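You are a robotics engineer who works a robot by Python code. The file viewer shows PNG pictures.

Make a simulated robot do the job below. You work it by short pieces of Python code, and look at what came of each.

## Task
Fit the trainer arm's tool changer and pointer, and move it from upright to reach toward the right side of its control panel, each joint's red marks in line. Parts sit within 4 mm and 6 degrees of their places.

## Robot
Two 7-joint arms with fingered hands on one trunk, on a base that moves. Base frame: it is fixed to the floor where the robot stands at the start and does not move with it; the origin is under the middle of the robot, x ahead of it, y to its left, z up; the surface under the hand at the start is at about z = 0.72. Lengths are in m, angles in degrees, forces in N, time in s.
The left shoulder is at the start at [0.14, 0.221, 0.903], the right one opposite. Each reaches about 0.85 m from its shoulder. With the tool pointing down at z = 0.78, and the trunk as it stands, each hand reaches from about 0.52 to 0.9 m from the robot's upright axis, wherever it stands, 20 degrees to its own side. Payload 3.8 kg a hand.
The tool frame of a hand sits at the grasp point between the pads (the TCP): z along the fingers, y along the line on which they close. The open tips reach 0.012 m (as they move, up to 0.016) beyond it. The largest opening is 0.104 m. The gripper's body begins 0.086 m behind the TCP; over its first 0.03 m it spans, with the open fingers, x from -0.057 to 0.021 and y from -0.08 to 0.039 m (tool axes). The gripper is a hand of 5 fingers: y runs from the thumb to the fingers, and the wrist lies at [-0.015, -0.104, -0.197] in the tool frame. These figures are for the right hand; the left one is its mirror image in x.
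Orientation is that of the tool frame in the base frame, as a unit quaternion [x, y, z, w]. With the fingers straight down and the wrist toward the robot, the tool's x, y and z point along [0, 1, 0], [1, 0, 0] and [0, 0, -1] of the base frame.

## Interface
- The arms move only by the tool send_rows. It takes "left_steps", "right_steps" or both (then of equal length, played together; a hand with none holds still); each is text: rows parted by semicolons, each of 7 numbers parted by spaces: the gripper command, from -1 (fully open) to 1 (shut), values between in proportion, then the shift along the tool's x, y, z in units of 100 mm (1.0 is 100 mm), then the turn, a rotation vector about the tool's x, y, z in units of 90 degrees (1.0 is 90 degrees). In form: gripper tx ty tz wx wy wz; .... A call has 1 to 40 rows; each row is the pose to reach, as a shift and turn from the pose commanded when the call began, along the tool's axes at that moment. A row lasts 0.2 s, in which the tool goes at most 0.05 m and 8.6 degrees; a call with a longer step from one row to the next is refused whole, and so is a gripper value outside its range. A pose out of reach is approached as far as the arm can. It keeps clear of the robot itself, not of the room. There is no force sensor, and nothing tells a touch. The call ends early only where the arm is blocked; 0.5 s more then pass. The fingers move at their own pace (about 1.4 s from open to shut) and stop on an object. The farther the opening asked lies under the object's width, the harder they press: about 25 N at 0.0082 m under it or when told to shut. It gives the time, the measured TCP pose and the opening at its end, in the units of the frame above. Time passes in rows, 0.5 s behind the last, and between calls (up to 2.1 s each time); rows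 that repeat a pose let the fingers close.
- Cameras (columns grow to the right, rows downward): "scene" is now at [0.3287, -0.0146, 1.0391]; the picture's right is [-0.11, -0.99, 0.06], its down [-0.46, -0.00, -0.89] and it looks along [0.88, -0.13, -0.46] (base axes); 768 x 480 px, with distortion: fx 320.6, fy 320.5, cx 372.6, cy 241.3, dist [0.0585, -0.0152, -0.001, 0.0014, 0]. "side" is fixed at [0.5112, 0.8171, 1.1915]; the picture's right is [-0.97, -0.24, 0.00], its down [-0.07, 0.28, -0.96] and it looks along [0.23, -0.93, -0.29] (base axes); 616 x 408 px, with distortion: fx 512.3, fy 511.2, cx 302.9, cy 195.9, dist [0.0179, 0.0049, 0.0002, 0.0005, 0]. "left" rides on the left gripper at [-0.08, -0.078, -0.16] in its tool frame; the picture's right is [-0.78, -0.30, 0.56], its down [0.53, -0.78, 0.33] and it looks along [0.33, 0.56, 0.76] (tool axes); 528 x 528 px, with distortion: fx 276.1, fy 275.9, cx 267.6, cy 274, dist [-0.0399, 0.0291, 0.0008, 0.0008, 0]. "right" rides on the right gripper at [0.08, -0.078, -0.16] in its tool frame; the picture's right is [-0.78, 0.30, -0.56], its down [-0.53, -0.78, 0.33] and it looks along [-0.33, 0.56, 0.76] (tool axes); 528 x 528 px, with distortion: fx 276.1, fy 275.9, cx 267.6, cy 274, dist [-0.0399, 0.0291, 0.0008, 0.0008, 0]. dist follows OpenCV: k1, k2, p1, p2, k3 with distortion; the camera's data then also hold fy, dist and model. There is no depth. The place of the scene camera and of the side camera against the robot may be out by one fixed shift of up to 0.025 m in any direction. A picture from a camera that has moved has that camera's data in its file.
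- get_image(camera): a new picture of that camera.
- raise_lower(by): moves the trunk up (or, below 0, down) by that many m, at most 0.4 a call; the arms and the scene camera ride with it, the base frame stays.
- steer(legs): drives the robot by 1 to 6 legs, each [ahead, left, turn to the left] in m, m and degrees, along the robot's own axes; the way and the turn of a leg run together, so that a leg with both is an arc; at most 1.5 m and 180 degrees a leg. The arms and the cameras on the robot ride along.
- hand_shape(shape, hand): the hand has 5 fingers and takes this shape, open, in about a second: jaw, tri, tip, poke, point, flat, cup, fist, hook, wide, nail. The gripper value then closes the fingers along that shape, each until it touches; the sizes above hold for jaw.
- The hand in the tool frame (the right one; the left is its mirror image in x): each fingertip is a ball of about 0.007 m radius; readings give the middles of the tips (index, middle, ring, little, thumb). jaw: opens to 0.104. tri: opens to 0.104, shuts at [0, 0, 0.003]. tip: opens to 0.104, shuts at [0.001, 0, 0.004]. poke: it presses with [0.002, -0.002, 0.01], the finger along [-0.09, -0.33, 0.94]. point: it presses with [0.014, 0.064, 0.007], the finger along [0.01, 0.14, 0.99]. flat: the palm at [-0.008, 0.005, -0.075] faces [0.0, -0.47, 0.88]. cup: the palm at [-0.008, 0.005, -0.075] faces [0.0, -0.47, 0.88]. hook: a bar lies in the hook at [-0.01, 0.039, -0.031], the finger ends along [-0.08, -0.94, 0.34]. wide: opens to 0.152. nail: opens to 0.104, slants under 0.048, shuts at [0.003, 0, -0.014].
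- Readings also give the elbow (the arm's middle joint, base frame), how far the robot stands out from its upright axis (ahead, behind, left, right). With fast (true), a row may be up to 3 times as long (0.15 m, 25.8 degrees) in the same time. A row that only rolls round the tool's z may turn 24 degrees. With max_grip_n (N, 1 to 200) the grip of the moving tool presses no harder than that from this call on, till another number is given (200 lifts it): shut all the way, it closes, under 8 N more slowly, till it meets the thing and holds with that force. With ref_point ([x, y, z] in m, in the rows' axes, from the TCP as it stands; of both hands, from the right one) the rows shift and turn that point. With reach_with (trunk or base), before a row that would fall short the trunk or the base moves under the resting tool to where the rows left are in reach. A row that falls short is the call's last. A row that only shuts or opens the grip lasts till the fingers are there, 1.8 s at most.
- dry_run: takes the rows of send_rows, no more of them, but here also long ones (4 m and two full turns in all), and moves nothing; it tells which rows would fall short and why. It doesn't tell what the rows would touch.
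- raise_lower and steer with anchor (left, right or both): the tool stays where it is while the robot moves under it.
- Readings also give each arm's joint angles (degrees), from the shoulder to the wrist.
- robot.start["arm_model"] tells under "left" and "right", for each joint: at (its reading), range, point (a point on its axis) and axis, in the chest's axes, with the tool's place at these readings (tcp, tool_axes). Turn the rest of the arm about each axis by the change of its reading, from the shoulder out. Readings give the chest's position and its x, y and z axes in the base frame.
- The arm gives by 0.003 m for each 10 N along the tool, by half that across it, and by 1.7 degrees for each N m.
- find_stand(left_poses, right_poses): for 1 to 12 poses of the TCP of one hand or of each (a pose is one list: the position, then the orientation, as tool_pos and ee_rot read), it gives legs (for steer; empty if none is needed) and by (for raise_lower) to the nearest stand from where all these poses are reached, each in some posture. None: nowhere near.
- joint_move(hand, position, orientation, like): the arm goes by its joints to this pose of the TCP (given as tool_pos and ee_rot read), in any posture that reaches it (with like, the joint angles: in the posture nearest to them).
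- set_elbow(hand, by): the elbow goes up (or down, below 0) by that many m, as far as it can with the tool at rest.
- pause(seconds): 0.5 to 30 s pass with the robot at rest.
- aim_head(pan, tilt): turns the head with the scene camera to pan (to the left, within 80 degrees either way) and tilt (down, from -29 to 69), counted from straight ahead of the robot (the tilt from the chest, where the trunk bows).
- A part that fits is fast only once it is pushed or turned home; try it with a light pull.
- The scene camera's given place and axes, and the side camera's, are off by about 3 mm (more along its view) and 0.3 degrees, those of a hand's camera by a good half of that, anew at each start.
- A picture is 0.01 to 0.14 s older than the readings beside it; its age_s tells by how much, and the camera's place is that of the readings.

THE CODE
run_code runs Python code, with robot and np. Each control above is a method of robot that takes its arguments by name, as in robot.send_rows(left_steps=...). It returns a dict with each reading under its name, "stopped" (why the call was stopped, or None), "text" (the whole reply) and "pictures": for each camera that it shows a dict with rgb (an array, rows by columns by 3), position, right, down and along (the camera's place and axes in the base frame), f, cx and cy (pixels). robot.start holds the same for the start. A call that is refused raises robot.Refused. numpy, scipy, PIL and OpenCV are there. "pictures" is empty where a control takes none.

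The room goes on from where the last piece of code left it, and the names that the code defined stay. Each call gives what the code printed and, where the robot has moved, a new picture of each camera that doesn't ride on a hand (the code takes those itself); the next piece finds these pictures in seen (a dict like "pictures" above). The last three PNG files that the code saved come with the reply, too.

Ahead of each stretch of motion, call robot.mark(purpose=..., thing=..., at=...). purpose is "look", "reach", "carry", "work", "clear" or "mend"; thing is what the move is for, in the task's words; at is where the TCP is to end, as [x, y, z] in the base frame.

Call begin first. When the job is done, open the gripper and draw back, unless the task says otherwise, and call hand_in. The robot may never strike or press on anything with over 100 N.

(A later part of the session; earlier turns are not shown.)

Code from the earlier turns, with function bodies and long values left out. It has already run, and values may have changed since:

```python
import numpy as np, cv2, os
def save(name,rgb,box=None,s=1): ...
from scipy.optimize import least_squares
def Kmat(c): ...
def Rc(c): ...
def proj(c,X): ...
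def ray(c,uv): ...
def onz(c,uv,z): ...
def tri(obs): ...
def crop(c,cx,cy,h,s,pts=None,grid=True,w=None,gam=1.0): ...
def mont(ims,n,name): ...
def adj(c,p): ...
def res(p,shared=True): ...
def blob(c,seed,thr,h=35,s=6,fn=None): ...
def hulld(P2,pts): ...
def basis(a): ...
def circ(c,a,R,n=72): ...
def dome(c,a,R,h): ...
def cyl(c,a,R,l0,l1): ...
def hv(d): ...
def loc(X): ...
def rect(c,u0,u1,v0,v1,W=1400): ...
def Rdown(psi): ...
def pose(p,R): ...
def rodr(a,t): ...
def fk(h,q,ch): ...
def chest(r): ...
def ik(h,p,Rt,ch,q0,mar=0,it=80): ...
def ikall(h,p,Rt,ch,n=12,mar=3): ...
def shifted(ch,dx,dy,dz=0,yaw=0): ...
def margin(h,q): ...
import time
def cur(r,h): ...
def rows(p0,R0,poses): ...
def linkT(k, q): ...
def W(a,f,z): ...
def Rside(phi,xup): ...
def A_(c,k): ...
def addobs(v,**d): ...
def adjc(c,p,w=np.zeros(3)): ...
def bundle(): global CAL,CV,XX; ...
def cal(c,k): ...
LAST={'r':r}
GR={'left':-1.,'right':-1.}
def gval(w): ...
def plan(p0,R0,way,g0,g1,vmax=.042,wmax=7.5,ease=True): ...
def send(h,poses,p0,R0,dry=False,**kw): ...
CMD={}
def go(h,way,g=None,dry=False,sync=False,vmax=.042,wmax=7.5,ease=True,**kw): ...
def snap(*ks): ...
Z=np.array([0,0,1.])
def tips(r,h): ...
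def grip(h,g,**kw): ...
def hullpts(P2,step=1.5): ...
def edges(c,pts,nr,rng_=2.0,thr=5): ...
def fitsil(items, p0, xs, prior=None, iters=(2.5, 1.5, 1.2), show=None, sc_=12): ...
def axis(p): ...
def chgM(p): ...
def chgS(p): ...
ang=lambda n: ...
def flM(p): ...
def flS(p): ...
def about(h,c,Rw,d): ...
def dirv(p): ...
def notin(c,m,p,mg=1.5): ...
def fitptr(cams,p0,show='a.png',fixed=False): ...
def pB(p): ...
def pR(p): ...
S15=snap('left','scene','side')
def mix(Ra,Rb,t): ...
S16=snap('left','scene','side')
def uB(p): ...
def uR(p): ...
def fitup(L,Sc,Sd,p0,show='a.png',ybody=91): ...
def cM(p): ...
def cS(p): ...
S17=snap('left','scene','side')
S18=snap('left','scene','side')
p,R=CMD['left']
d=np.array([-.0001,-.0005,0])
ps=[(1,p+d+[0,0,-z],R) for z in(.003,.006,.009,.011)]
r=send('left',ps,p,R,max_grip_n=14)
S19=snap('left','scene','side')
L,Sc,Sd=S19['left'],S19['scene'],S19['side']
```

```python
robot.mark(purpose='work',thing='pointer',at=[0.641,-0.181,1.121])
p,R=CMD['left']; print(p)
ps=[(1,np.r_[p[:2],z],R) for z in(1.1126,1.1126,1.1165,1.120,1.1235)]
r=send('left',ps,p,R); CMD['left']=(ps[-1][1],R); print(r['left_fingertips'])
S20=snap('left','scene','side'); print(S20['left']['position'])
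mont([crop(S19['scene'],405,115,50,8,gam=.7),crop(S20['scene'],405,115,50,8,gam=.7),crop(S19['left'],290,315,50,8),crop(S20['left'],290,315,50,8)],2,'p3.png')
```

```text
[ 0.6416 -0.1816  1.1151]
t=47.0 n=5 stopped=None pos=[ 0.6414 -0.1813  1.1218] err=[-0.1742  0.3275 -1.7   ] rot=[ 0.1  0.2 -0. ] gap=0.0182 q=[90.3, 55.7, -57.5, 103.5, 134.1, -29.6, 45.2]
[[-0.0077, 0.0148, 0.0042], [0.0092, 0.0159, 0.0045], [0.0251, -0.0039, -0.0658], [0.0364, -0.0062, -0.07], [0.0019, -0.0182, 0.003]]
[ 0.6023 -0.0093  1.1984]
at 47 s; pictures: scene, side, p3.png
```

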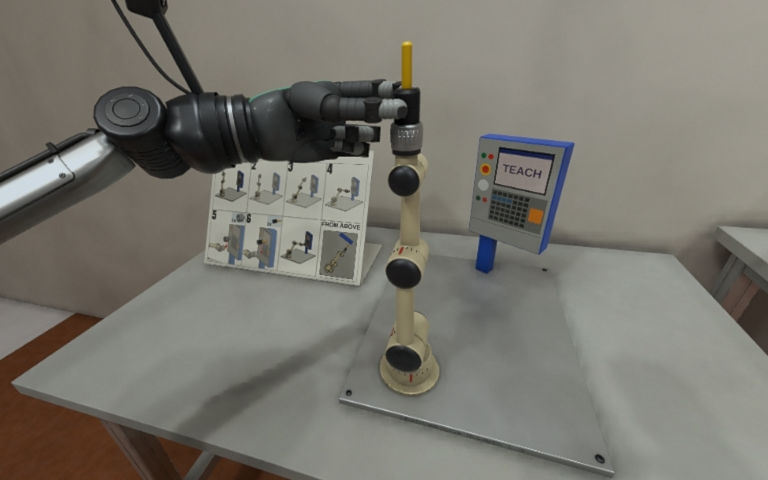

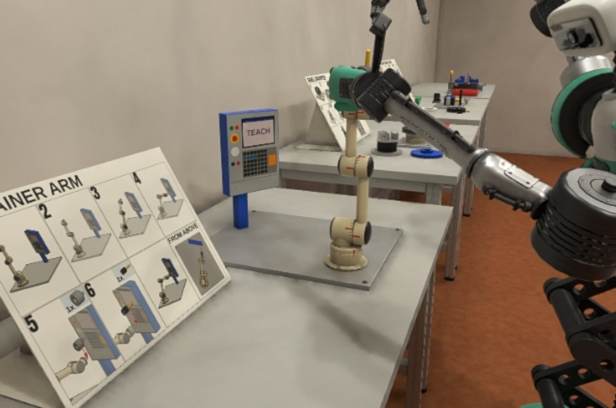

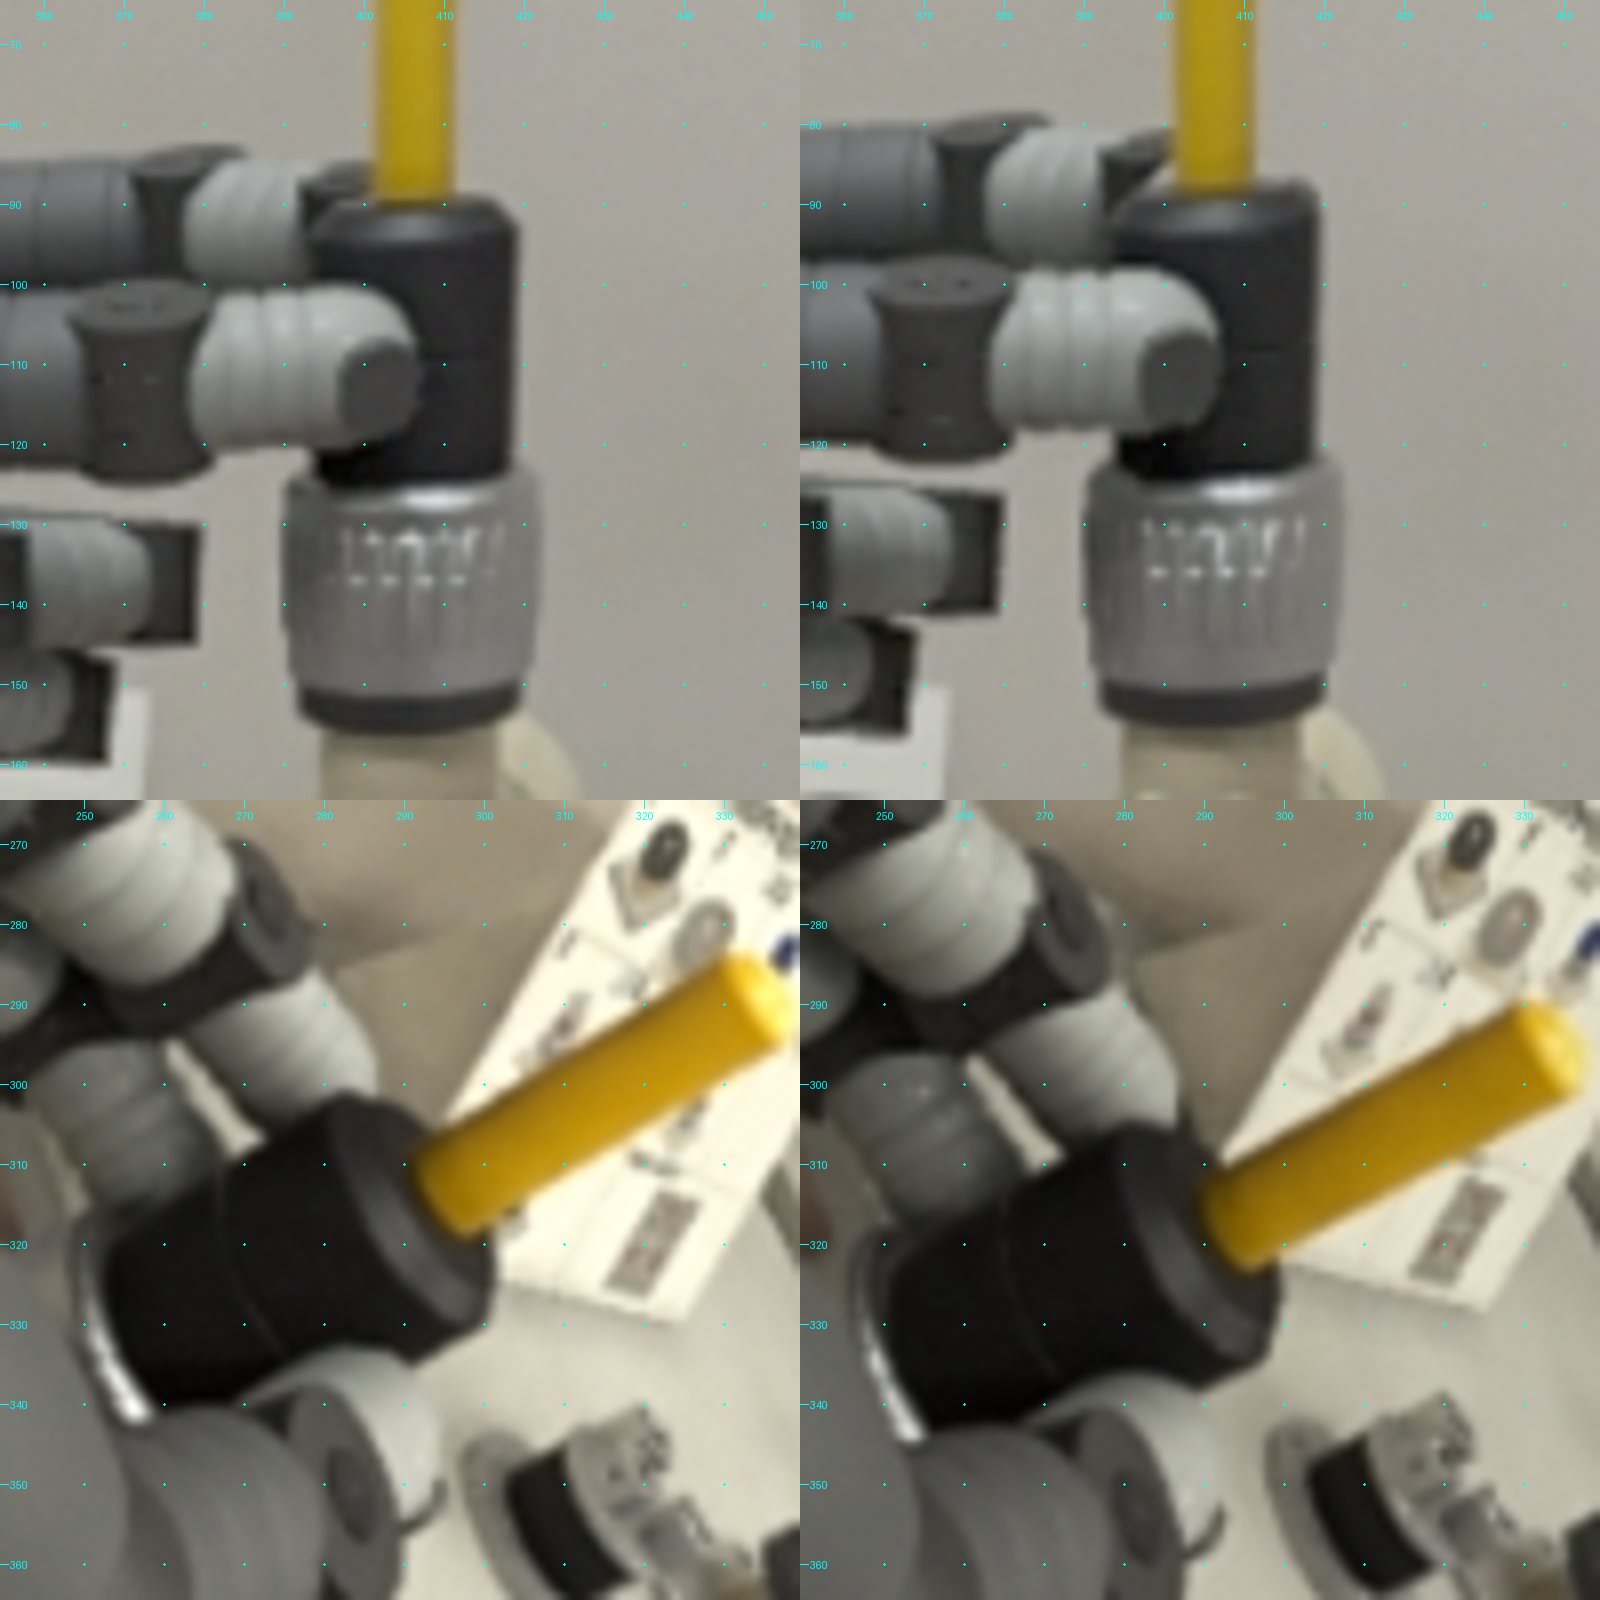

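```python
G=dict(bx=.671,by=-.190,yaw=-7.45,zs=.8062,ze=.9462,zw=1.0562,au=-.0328,af=-.007,aw=-.0325,ru=.0112,rf=.0105,rs=.0262,re=.0222,rw=.0172,
 cs=-.0456,ce=-.0456,cw=-.0447,rcs=.0243,rce=.0205,rcw=.0156,hc=.0052,fs=.028,fe=.006,fw=.006,zf=1.0862)
def frame(G): return np.array([G['bx'],G['by'],0]),hv(G['yaw']),hv(G['yaw']-90)
def LT(k,q,G=G):
    B,A,F=frame(G); R=np.eye(3);t=np.zeros(3)
    for i in range(k+1):
        ax=Z if i==0 else A; c=B+[0,0,[0,G['zs'],G['ze'],G['zw']][i]]
        Ri=rodr(ax,np.radians(q[i])); t=t+R@(c-Ri@c); R=R@Ri
    return R,t
def PW(k,q,a,f,z,G=G):
    B,A,F=frame(G); R,t=LT(k,q,G); return R@(B+a*A+f*F+z*Z)+t
_t=np.linspace(0,2*np.pi,40,endpoint=False); _c,_s=np.cos(_t),np.sin(_t)
def ca(a,z,R): return np.c_[np.full(40,a),R*_c,z+R*_s]
def cz(a,z,R): return np.c_[a+R*_c,R*_s,np.full(40,z)]
def prims(G,parts=True):
    g=type('o',(),G); V=np.vstack
    dm=lambda a,z,R,sg:V([ca(a+sg*g.hc*np.sin(p),z,R*np.cos(p)) for p in(0,.3,.6,.9,1.2,1.5)])
    P={'disc':(-1,V([cz(0,.7335,.045),cz(0,.739,.045)])),
    'shF':(0,V([ca(-.02,g.zs,g.rs),ca(g.fs,g.zs,g.rs)])),'shN':(1,V([ca(g.cs,g.zs,g.rs),ca(-.02,g.zs,g.rs)])),'capS':(1,dm(g.cs,g.zs,g.rcs,-1)),
    'tubeU':(1,V([cz(g.au,g.zs,g.ru),cz(g.au,g.ze,g.ru)])),'elN':(1,V([ca(g.ce,g.ze,g.re),ca(-.02,g.ze,g.re)])),'capE':(1,dm(g.ce,g.ze,g.rce,-1)),
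    'elF':(2,V([ca(-.02,g.ze,g.re),ca(g.fe,g.ze,g.re)])),'tubeF':(2,V([cz(g.af,g.ze,g.rf),cz(g.af,g.zw,g.rf)])),'wrF':(2,V([ca(-.02,g.zw,g.rw),ca(g.fw,g.zw,g.rw)])),
    'wrN':(3,V([ca(g.cw,g.zw,g.rw),ca(-.02,g.zw,g.rw)])),'capW':(3,dm(g.cw,g.zw,g.rcw,-1)),'neck':(3,V([cz(g.aw,g.zw,.011),cz(g.aw,g.zf,.011)])),
    'fl':(3,V([cz(g.aw,g.zf-.0046,.0139),cz(g.aw,g.zf,.0139)])),
    'capSF':(0,dm(g.fs,g.zs,g.rcs,1)),'capEF':(2,dm(g.fe,g.ze,g.rce,1)),'capWF':(2,dm(g.fw,g.zw,g.rcw,1)),'basec':(-1,V([cz(0,.7335,.033),cz(0,.775,.033)]))}
    if parts:
        P['chg']=(3,V([cz(g.aw,g.zf,.0149),cz(g.aw,g.zf+.005,.0153),cz(g.aw,g.zf+.017,.0153),cz(g.aw,g.zf+.0205,.0145)]))
        z=g.zf+.021; P['pb']=(3,V([cz(g.aw,z,.0115),cz(g.aw,z+.0248,.0115),cz(g.aw,z+.028,.008)])); P['rod']=(3,V([cz(g.aw,z+.028,.0043),cz(g.aw,z+.059,.0043),cz(g.aw,z+.0615,.003)]))
    return P
def world(G,q,parts=True):
    B,A,F=frame(G); M=np.array([A,F,Z]); Ts={k:LT(k,q,G) for k in range(4)}; Ts[-1]=(np.eye(3),np.zeros(3))
    return {n:(B+X@M)@Ts[k][0].T+Ts[k][1] for n,(k,X) in prims(G,parts).items()}
def silh(c,Wd,q,G,mask=None,step=2.):
    P2={n:proj(c,X) for n,X in Wd.items()}; A=LT(0,q,G)[0]@hv(G['yaw']); out={}
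    H,Wi=c['rgb'].shape[:2]
    for n in P2:
        if n=='basec': continue
        a,nr=hullpts(P2[n],step); k=(a[:,0]>4)&(a[:,0]<Wi-5)&(a[:,1]>4)&(a[:,1]<H-5)
        d=c['position']-Wd[n].mean(0); face=d@A/np.linalg.norm(d)*(1 if n.endswith('F') else -1)
        front=n.startswith('cap') and face>.05
        for m in P2:
            if m==n: continue
            if front and np.linalg.norm(c['position']-Wd[m].mean(0))>np.linalg.norm(d)-.02: continue
            k&=hulld(P2[m],a)>(.8 if not n.startswith('cap') else .3)
        if mask is not None: k&=mask(a)
        if k.sum()>1: out[n]=(a[k],nr[k])
    return out
def fitmodel(views,q0,free=(),fq=(0,1,2,3),parts=True,iters=(3,2,1.2),show=None,G0=None):
    G1=dict(G0 or G); q=np.array(q0,float); fq=list(fq)
    def unpack(p):
        g=dict(G1); g.update(zip(free,p[:len(free)])); qq=q.copy(); qq[fq]=p[len(free):]; return g,qq
    p=np.r_[[G1[k] for k in free],q[fq]]; xs=[1 if k=='yaw' else .001 for k in free]+[1]*len(fq)
    for rg in iters:
        g,qq=unpack(p); Wd=world(g,qq,parts)
        E=[{n:edges(c,a,nr,rg,7) for n,(a,nr) in silh(c,Wd,qq,g,mask).items()} for c,mask in views]
        def r(p):
            Wd=world(*unpack(p),parts); return np.concatenate([hulld(proj(c,Wd[n]),e) for (c,_),Ev in zip(views,E) for n,e in Ev.items() if len(e)])
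        s=least_squares(r,p,x_scale=xs,loss='cauchy',f_scale=.5,diff_step=None,max_nfev=25); p=s.x
    g,qq=unpack(p)
    if show:
        ims=[]; Wd=world(g,qq,parts)
        for (c,mask),Ev in zip(views,E):
            a=np.vstack([v[0] for v in silh(c,Wd,qq,g,mask,1.5).values()]); ctr=(a.max(0)+a.min(0))/2; hw,hh=(np.ptp(a,axis=0)/2+10).astype(int); s_=max(2,int(min(450/hh,450/hw)))
            ims.append(crop(c,*ctr,int(hh),s_,a,grid=False,w=int(hw)))
        mont(ims,3 if len(ims)>4 else 2,show)
    return g,qq,np.median(abs(s.fun)),len(s.fun)
t=time.time()
vw=[(CV[k],None) for k in('scene0','side0','right0','scene2','left2','right1')]
g,qq,e,n=fitmodel(vw,[0,0,0,0],free=list(G),fq=(),parts=False,show='m.png'); print({k:round(v,4) for k,v in g.items()},e,n,time.time()-t)
```

```text
{'bx': np.float64(0.6719), 'by': np.float64(-0.1903), 'yaw': np.float64(-7.3631), 'zs': np.float64(0.8065), 'ze': np.float64(0.9462), 'zw': np.float64(1.056), 'au': np.float64(-0.0336), 'af': np.float64(-0.0066), 'aw': np.float64(-0.0325), 'ru': np.float64(0.0114), 'rf': np.float64(0.0107), 'rs': np.float64(0.0231), 're': np.float64(0.0217), 'rw': np.float64(0.0169), 'cs': np.float64(-0.0459), 'ce': np.float64(-0.0459), 'cw': np.float64(-0.0449), 'rcs': np.float64(0.0243), 'rce': np.float64(0.0206), 'rcw': np.float64(0.0157), 'hc': np.float64(0.0071), 'fs': np.float64(0.0244), 'fe': np.float64(0.0101), 'fw': np.float64(0.0034), 'zf': np.float64(1.0856)} 0.2113875239741958 1500 29.212775468826294
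at 47 s; pictures: m.png
```

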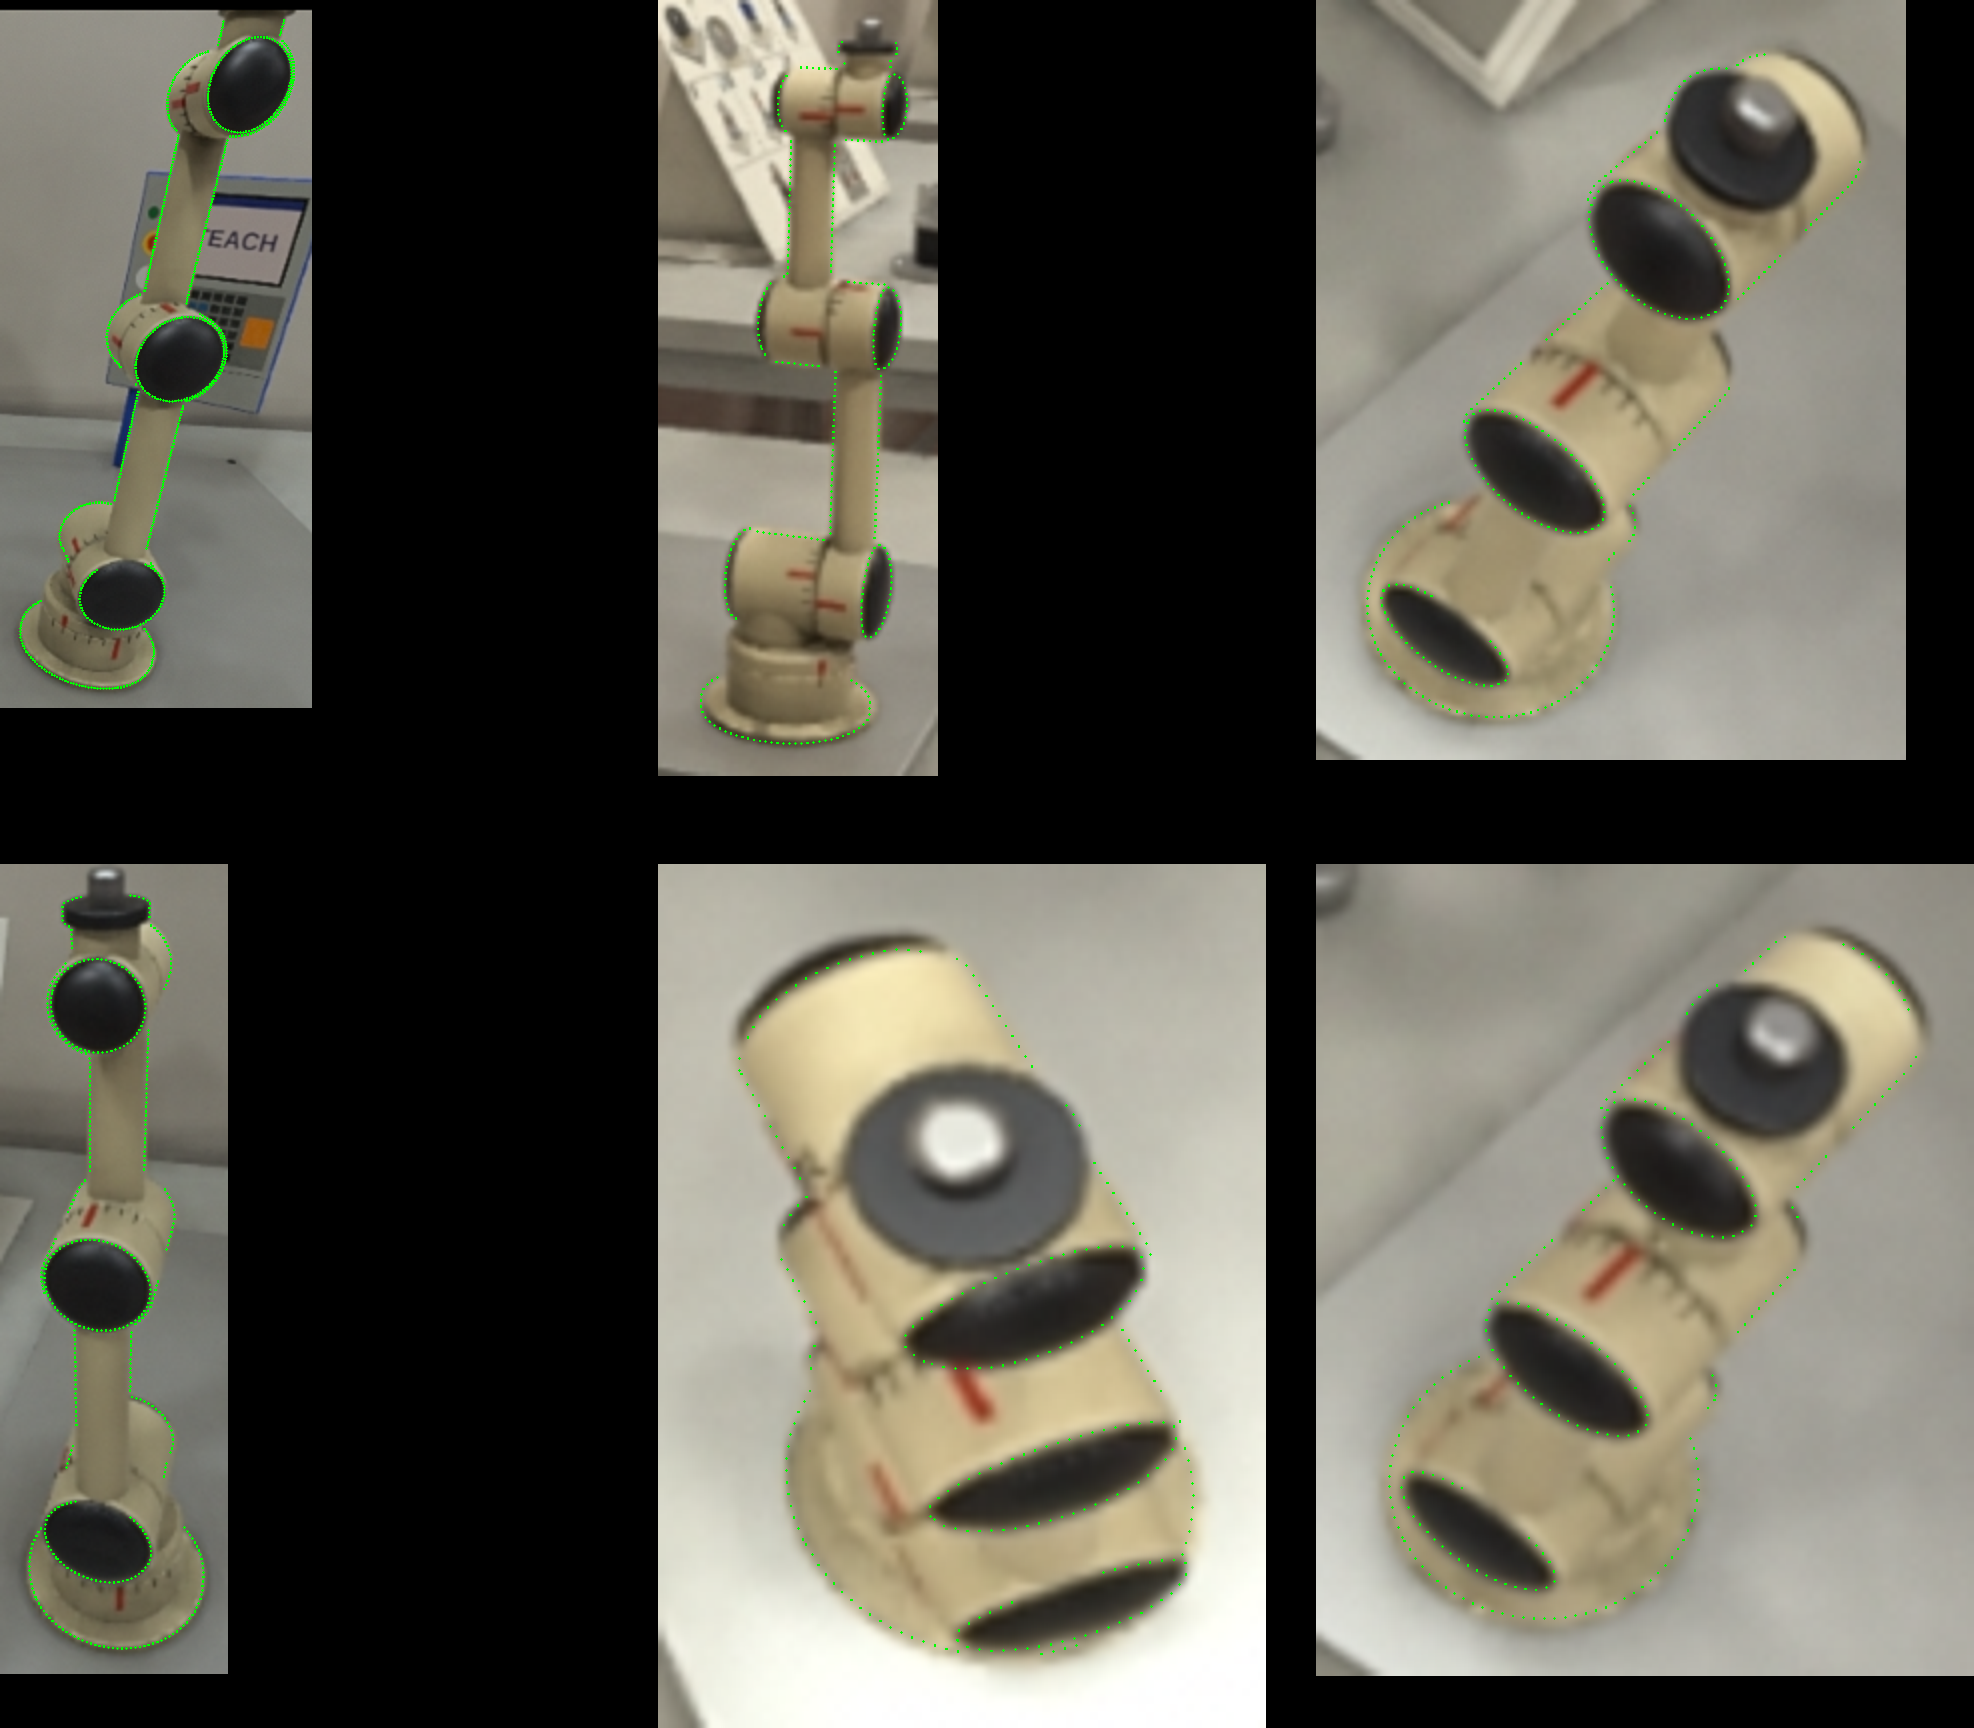

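```python
G.update({k:float(v) for k,v in g.items()}); G.update(rs=.0255,fw=.0058,fe=.008,zf=1.086,hc=.0065)
Bc,A0,F0=frame(G)
p,R=CMD['left']; pn=np.r_[p[:2],1.1203]; cw=Bc+G['zw']*Z
ps=[]
for th in(0,-3,-7,-11,-14,-15.5):
    Rw=rodr(A0,np.radians(th)); ps.append((1,cw+Rw@(pn-cw),Rw@R))
print(send('left',ps,p,R,dry=True))
robot.mark(purpose='work',thing="trainer arm's wrist joint",at=list(map(float,ps[-1][1])))
r=send('left',ps,p,R); CMD['left']=ps[-1][1:]; print(r['left_fingertips'])
S21=snap('left','scene','side')
mont([crop(S21['scene'],395,130,110,4),crop(S21['left'],280,315,55,8)],2,'w1.png')
```

```text
every row is in reach
t=48.7 n=6 stopped=None pos=[ 0.6444 -0.1647  1.119 ] err=[0.6462 0.0599 2.2872] rot=[-0.  -0.2  0.1] gap=0.0178 q=[70.1, 51.2, -41.2, 105.0, 144.4, -25.1, 33.5]
[[-0.0099, 0.0145, 0.0037], [0.0077, 0.0157, 0.004], [0.0251, -0.0039, -0.0658], [0.0364, -0.0062, -0.07], [-0.0004, -0.0168, 0.0033]]
at 49 s; pictures: scene, side, w1.png
```

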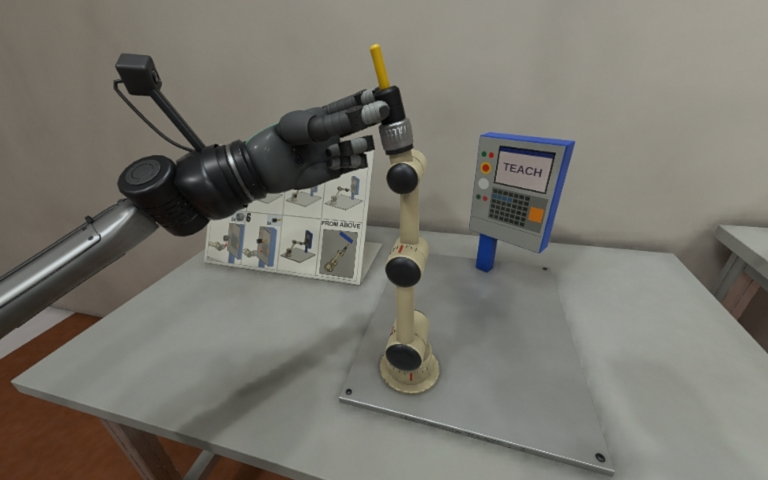

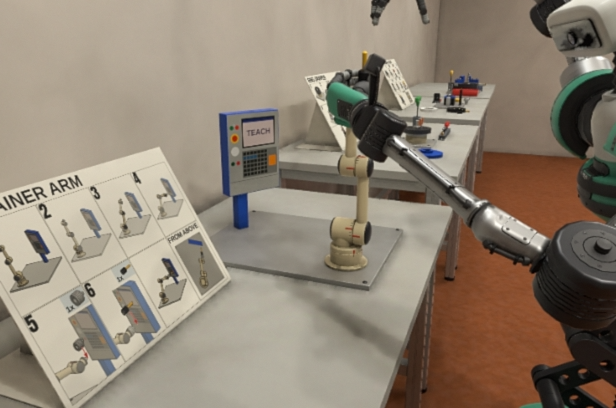

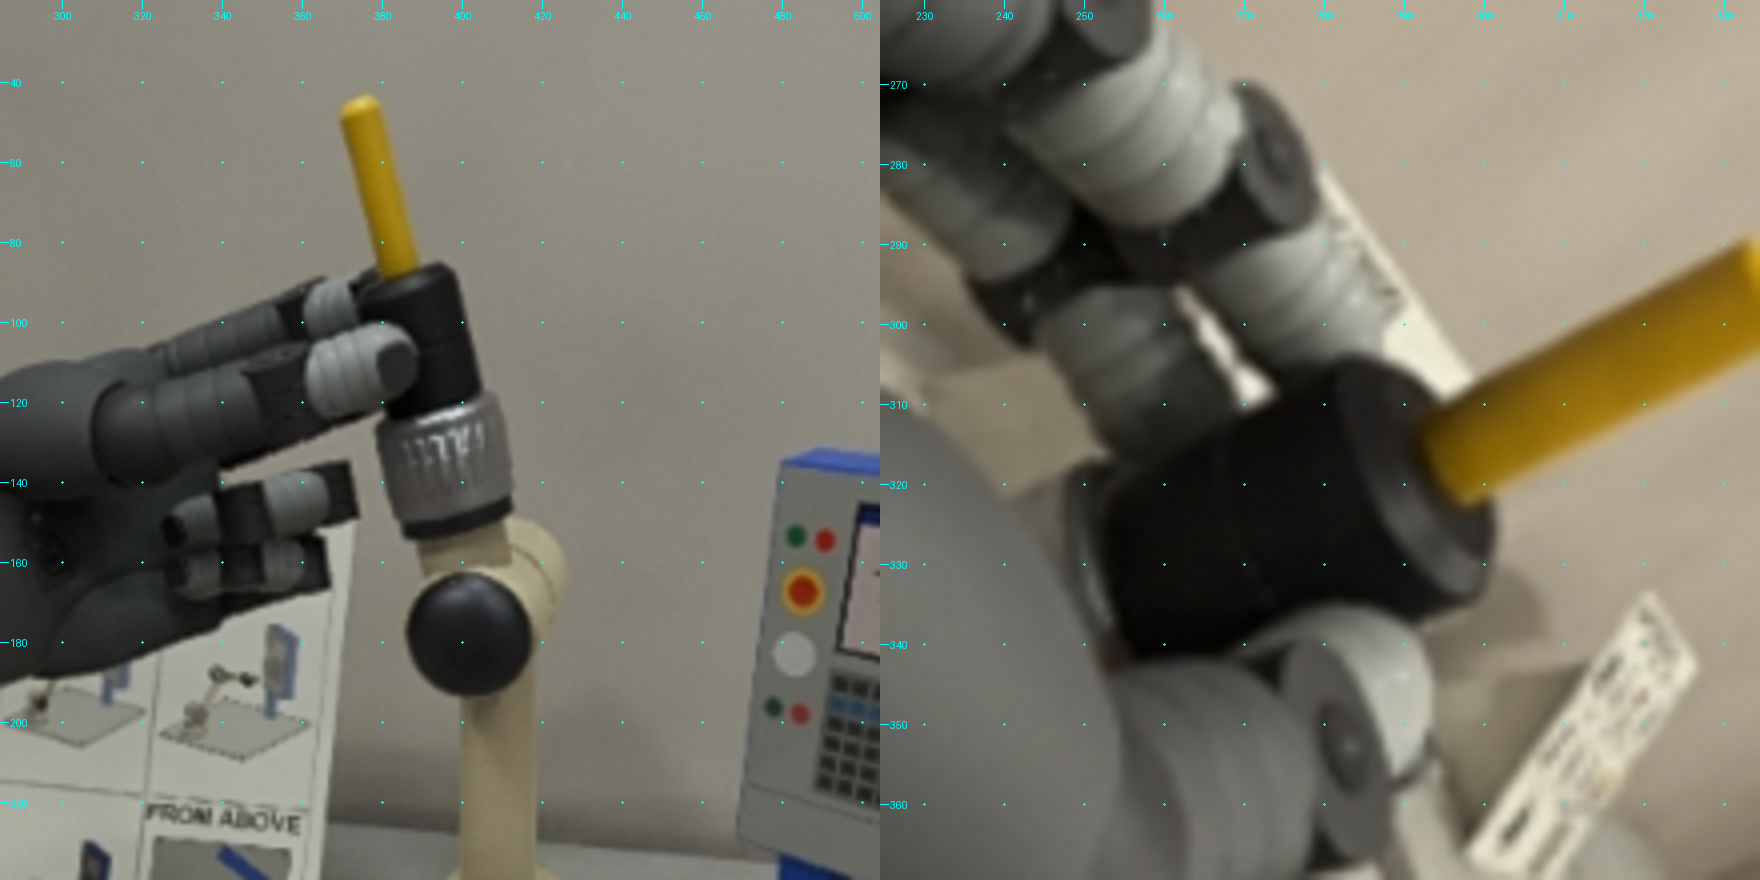

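```python
t=time.time()
m=lambda a:~((a[:,0]<392)&(a[:,1]>84)&(a[:,1]<122))
_,q20,e,n=fitmodel([(S20['scene'],lambda a:~((a[:,0]<405)&(a[:,1]>80)&(a[:,1]<124)))],[0,0,0,0]); print(q20,e,n)
_,q21,e,n=fitmodel([(S21['scene'],m)],[0,0,-.5,-12.5],show='m.png'); print(q21,e,n,time.time()-t)
```

```text
[ 0.0204 -0.0629  0.1449 -0.2936] 0.2015669416932866 398
[ -0.0426  -0.232   -0.1944 -13.1072] 0.3020543749840954 394 4.059924602508545
at 49 s; pictures: m.png
```

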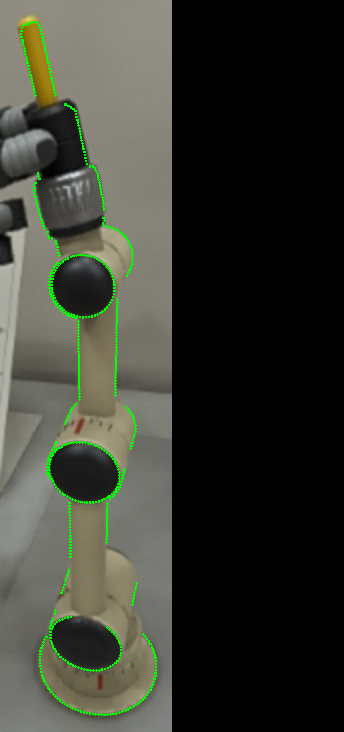

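```python
p,R=CMD['left']; Rw=rodr(A0,np.radians(-2.1)); ps=[(1,cw+Rw@(p-cw),Rw@R)]
robot.mark(purpose='work',thing="trainer arm's wrist joint",at=list(map(float,ps[-1][1])))
r=send('left',ps,p,R); CMD['left']=ps[-1][1:]
S22=snap('left','scene','side')
_,q22,e,n=fitmodel([(S22['scene'],m)],[0,-.2,-.2,-15]); print(q22,e,n)
a=proj(S22['scene'],world(G,q22)['rod']); a=np.vstack([hullpts(proj(S22['scene'],world(G,q22)[k]),2)[0] for k in('rod','pb','chg','fl','capW')])
mont([crop(S22['scene'],395,115,85,6,a,w=50)],1,'w2.png')
```

```text
t=49.2 n=1 stopped=None pos=[ 0.6439 -0.1629  1.1162] err=[-0.137  -0.3313  0.3225] rot=[-0.3  0.1  0.1] gap=0.0178 q=[66.1, 49.2, -37.4, 105.3, 143.2, -25.3, 34.0]
[ -0.2294  -0.1889  -0.226  -15.6661] 0.2999999999999545 392
at 49 s; pictures: scene, side, w2.png
```

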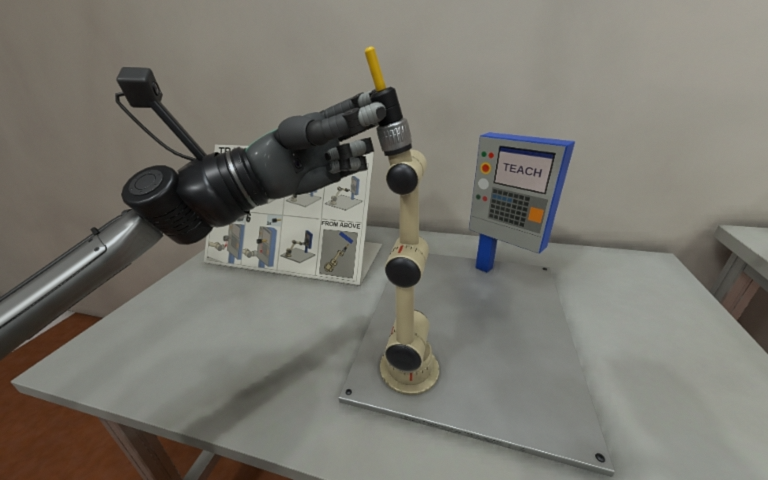

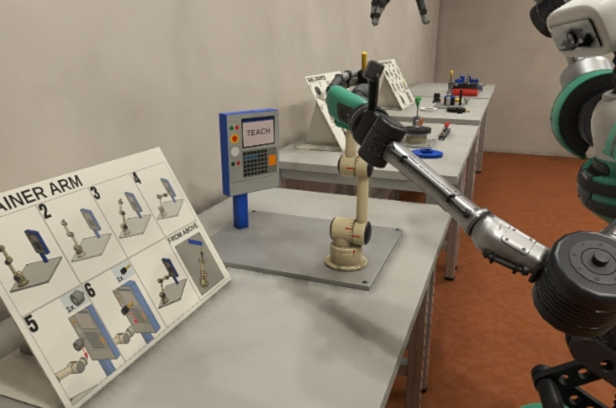

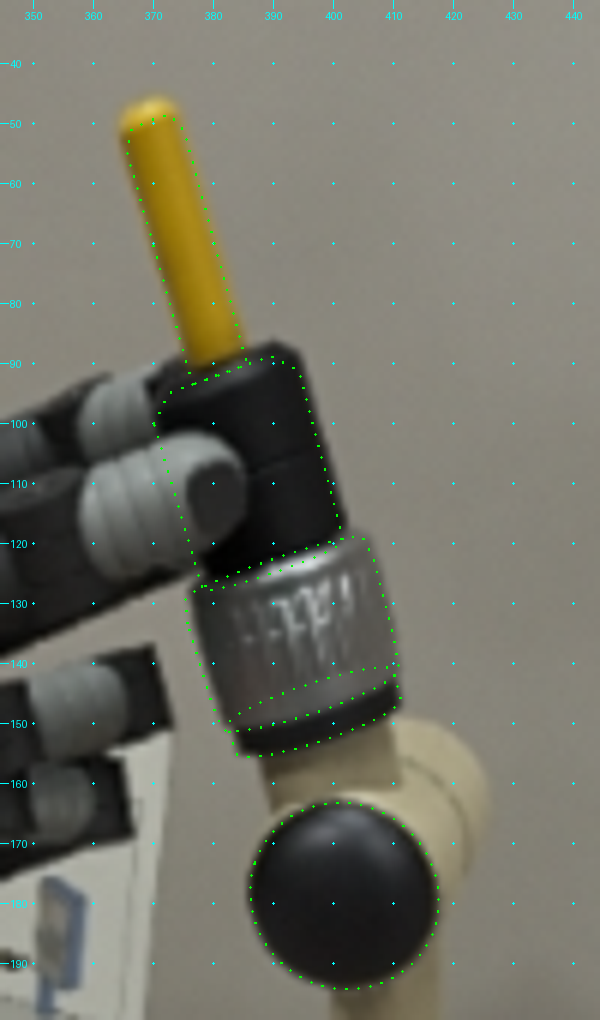

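```python
import inspect
_old=prims
def prims(G,parts=True):
    P=_old(G,parts)
    if parts:
        for k in('pb','rod'): P[k]=(3,P[k][1]+[0,0,.0018])
        P['chg']=(3,np.vstack([P['chg'][1],cz(G['aw'],G['zf']+.0225,.013)]))
    return P
Rg=Rside(-102,0); tube=PW(2,[0,0,0,0],G['af'],0,1.016); pg=tube-Rg@np.array([0,-.001,.004])
p,R=CMD['left']
wayA=[(p-R[:,2]*.035-Z*.003,R),(pg-Rg[:,2]*.058+Z*.035,mix(R,Rg,.75)),(pg-Rg[:,2]*.04,Rg),(pg,Rg)]
def held(k,q,p0,R0,q0=(0,0,0,0),twist=0):
    Ra,ta=LT(k,q0); Rb,tb=LT(k,q); Rw=Rb@Ra.T
    return Rw@(p0-ta)+tb, rodr(LT(0,q)[0]@A0,np.radians(twist))@Rw@R0
arc=[(0,0,20,0),(0,0,40,0),(0,15,60,0),(0,30,75,0)]
W_=[(0,*w) for w in wayA]+[(1,*held(2,q,pg,Rg)) for q in arc]
print(robot.dry_run(left_steps=rows(p,R,W_))['text'])
q=LAST['r']['left_joint angles']; chN=chest(LAST['r'])
for g_,a,b in W_:
    q,e=ik('left',a,b,chN,q,2,300); pts=fk('left',q,chN)[2]; print(a.round(3),round(e,3),q.round(),pts[3].round(2),pts[5].round(2),(a+b@[-.08,-.078,-.16]).round(2))
print(LAST['r']['right_tool_pos'],S22['scene']['position'])
```

```text
every row is in reach
left fingertips at the last pose, as now bent (base frame): [[0.662, -0.336, 0.906], [0.665, -0.32, 0.91], [0.651, -0.32, 0.984], [0.65, -0.31, 0.991], [0.631, -0.325, 0.912]]
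[ 0.652 -0.13   1.102] 0.0 [ 62.  50. -32. 102. 146. -31.  30.] [0.32 0.21 0.91] [0.59 0.07 1.03] [0.61 0.06 1.13]
[ 0.679 -0.129  1.051] 0.0 [ 68.  51. -40.  95. 138. -38.  29.] [0.33 0.22 0.92] [0.62 0.08 1.02] [0.64 0.05 1.12]
[ 0.675 -0.147  1.016] 0.0 [ 68.  51. -43.  96. 135. -36.  28.] [0.33 0.22 0.92] [0.61 0.07 1.  ] [0.63 0.03 1.1 ]
[ 0.667 -0.186  1.016] 0.0 [ 70.  49. -48. 100. 130. -30.  32.] [0.34 0.21 0.92] [0.61 0.03 1.  ] [ 0.62 -0.01  1.1 ]
[ 0.664 -0.21   1.013] 0.0 [ 93.  51. -66. 101. 112. -35.  50.] [0.36 0.21 0.99] [ 0.6  -0.    1.07] [ 0.62 -0.07  1.15]
[ 0.661 -0.231  1.002] 0.0 [108.  45. -76. 100.  97. -47.  62.] [0.39 0.19 1.04] [ 0.6  -0.05  1.12] [ 0.61 -0.15  1.17]
[ 0.654 -0.291  0.963] 0.0 [123.  21. -89.  90.  82. -70.  69.] [0.43 0.08 1.11] [ 0.57 -0.21  1.16] [ 0.58 -0.32  1.14]
[ 0.649 -0.327  0.913] 0.0 [ 127.   -4. -100.   72.   77.  -86.   64.] [ 0.44 -0.05  1.13] [ 0.56 -0.35  1.12] [ 0.57 -0.44  1.05]
[0.6047, -0.5037, 1.2325] [ 0.3239 -0.2084  1.1591]
at 49 s; pictures: scene, side
```

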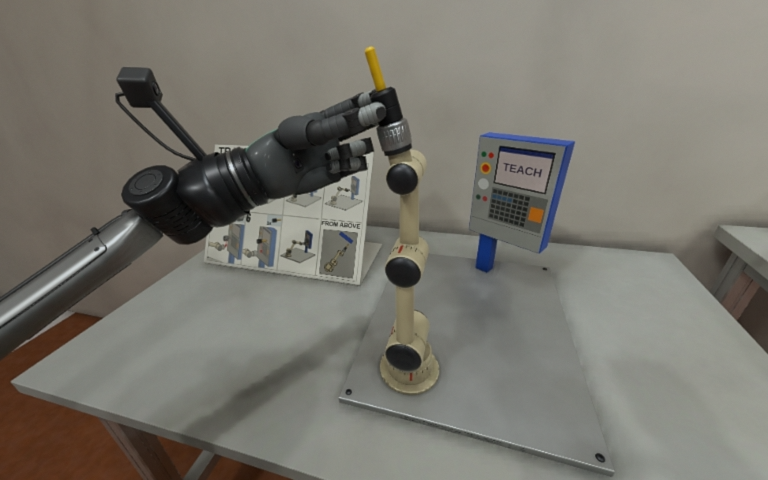

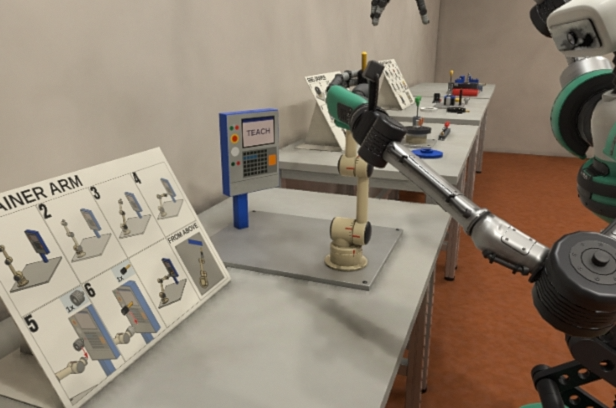

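```python
robot.mark(purpose='clear',thing='pointer',at=list(map(float,wayA[0][0])))
r=grip('left',gval(.05))
if r['left_finger_gap']>.038:
    robot.mark(purpose='reach',thing="trainer arm's forearm",at=list(map(float,pg)))
    r=go('left',wayA,vmax=.025)
S23=snap('left','scene','side')
_,q23,e,n=fitmodel([(S23['scene'],lambda a:(a[:,1]<185)|(a[:,1]>255))],[0,-.2,-.2,-15]); print(q23,e,n)
a=np.vstack([hullpts(proj(S23['scene'],world(G,q23)[k]),2)[0] for k in('rod','pb','chg','fl','capW')])
mont([crop(S23['scene'],395,150,115,4,a,w=80),crop(S23['left'],320,290,110,4)],2,'w3.png')
```

```text
t=50.9 n=1 stopped=None pos=[ 0.6441 -0.163   1.1165] err=[ 0.063  -0.4313  0.6225] rot=[-0.3  0.  -0. ] gap=0.0499 q=[66.0, 49.2, -37.4, 105.3, 143.2, -25.3, 33.8]
t=53.1 n=9 stopped=None pos=[ 0.6686 -0.1861  1.0166] err=[ 1.4427 -0.3912  0.6   ] rot=[-0.4 -0.1 -0.1] gap=0.0499 q=[65.7, 45.9, -41.2, 99.6, 123.1, -33.3, 36.3]
[ -0.2745  -0.1107  -0.2072 -15.7675] 0.29924832267187185 367
at 53 s; pictures: scene, side, w3.png
```

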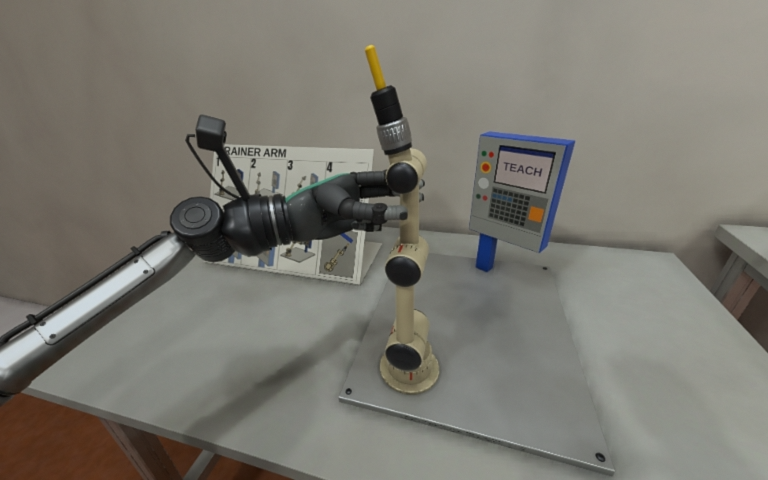

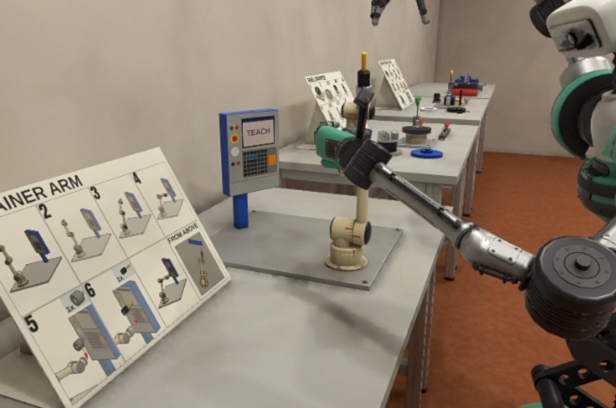

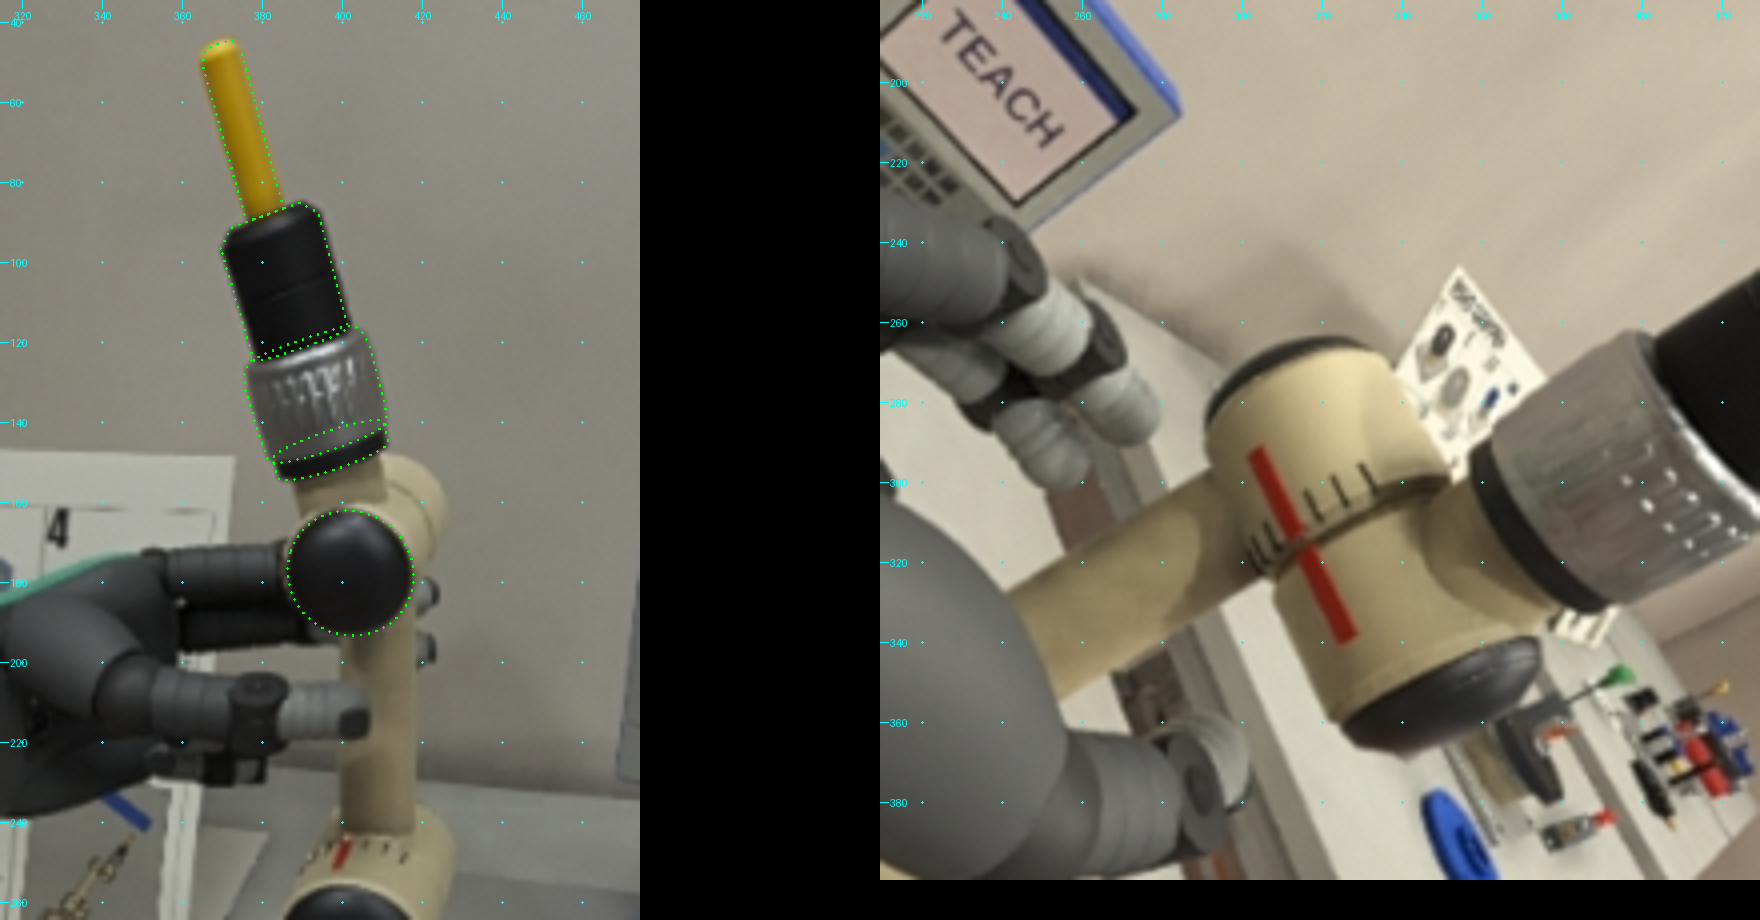

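```python
robot.mark(purpose='reach',thing="trainer arm's forearm",at=list(map(float,pg)))
r=grip('left',1,max_grip_n=18); print(r['left_fingertips'])
pg0,Rg0=CMD['left']; pg0=pg0+[-.0007,0,0]
def arcmove(h,k,qs,p0,R0,q0=(0,0,0,0),tw=None,thing='',dry=False,**kw):
    p,R=CMD[h]; ps=[(GR[h],*held(k,q,p0,R0,q0,0 if tw is None else tw[i])) for i,q in enumerate(qs)]
    if dry: return send(h,ps,p,R,dry=True)
    robot.mark(purpose='work',thing=thing,at=list(map(float,ps[-1][1])))
    r=send(h,ps,p,R,**kw); CMD[h]=cur(r,h) if r['stopped'] else ps[-1][1:]; print(r[h+'_fingertips']); return r
r=arcmove('left',2,[(0,0,a,0) for a in(2,6,12,18,24,30)],pg0,Rg0,tw=[2,3,3,3,3,2],thing="trainer arm's elbow joint")
S24=snap('left','scene','side')
mont([crop(S24['scene'],440,220,170,3,w=140),crop(S24['left'],300,290,130,4)],2,'e1.png')
```

```text
t=55.0 n=1 stopped=None pos=[ 0.6678 -0.1857  1.0149] err=[ 0.6427  0.0088 -1.1   ] rot=[-0.4 -0.1 -0.1] gap=0.0165 q=[65.7, 45.9, -41.2, 99.6, 123.1, -33.3, 36.3]
[[-0.0086, 0.014, 0.0035], [0.0087, 0.0145, 0.0041], [0.0255, -0.0067, -0.0584], [0.0359, -0.0078, -0.0643], [-0.0006, -0.0156, 0.0021]]
t=56.7 n=6 stopped=None pos=[ 0.6614 -0.2203  1.0116] err=[-0.5217  0.5073  3.0376] rot=[-0.5 -0.5 -0.1] gap=0.0148 q=[92.9, 45.6, -60.3, 100.1, 95.8, -48.0, 58.7]
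[[-0.0101, 0.0141, 0.0042], [0.0088, 0.016, 0.0054], [0.0247, -0.0048, -0.0642], [0.0366, -0.0053, -0.0705], [-0.0016, -0.0152, 0.0025]]
at 57 s; pictures: scene, side
```

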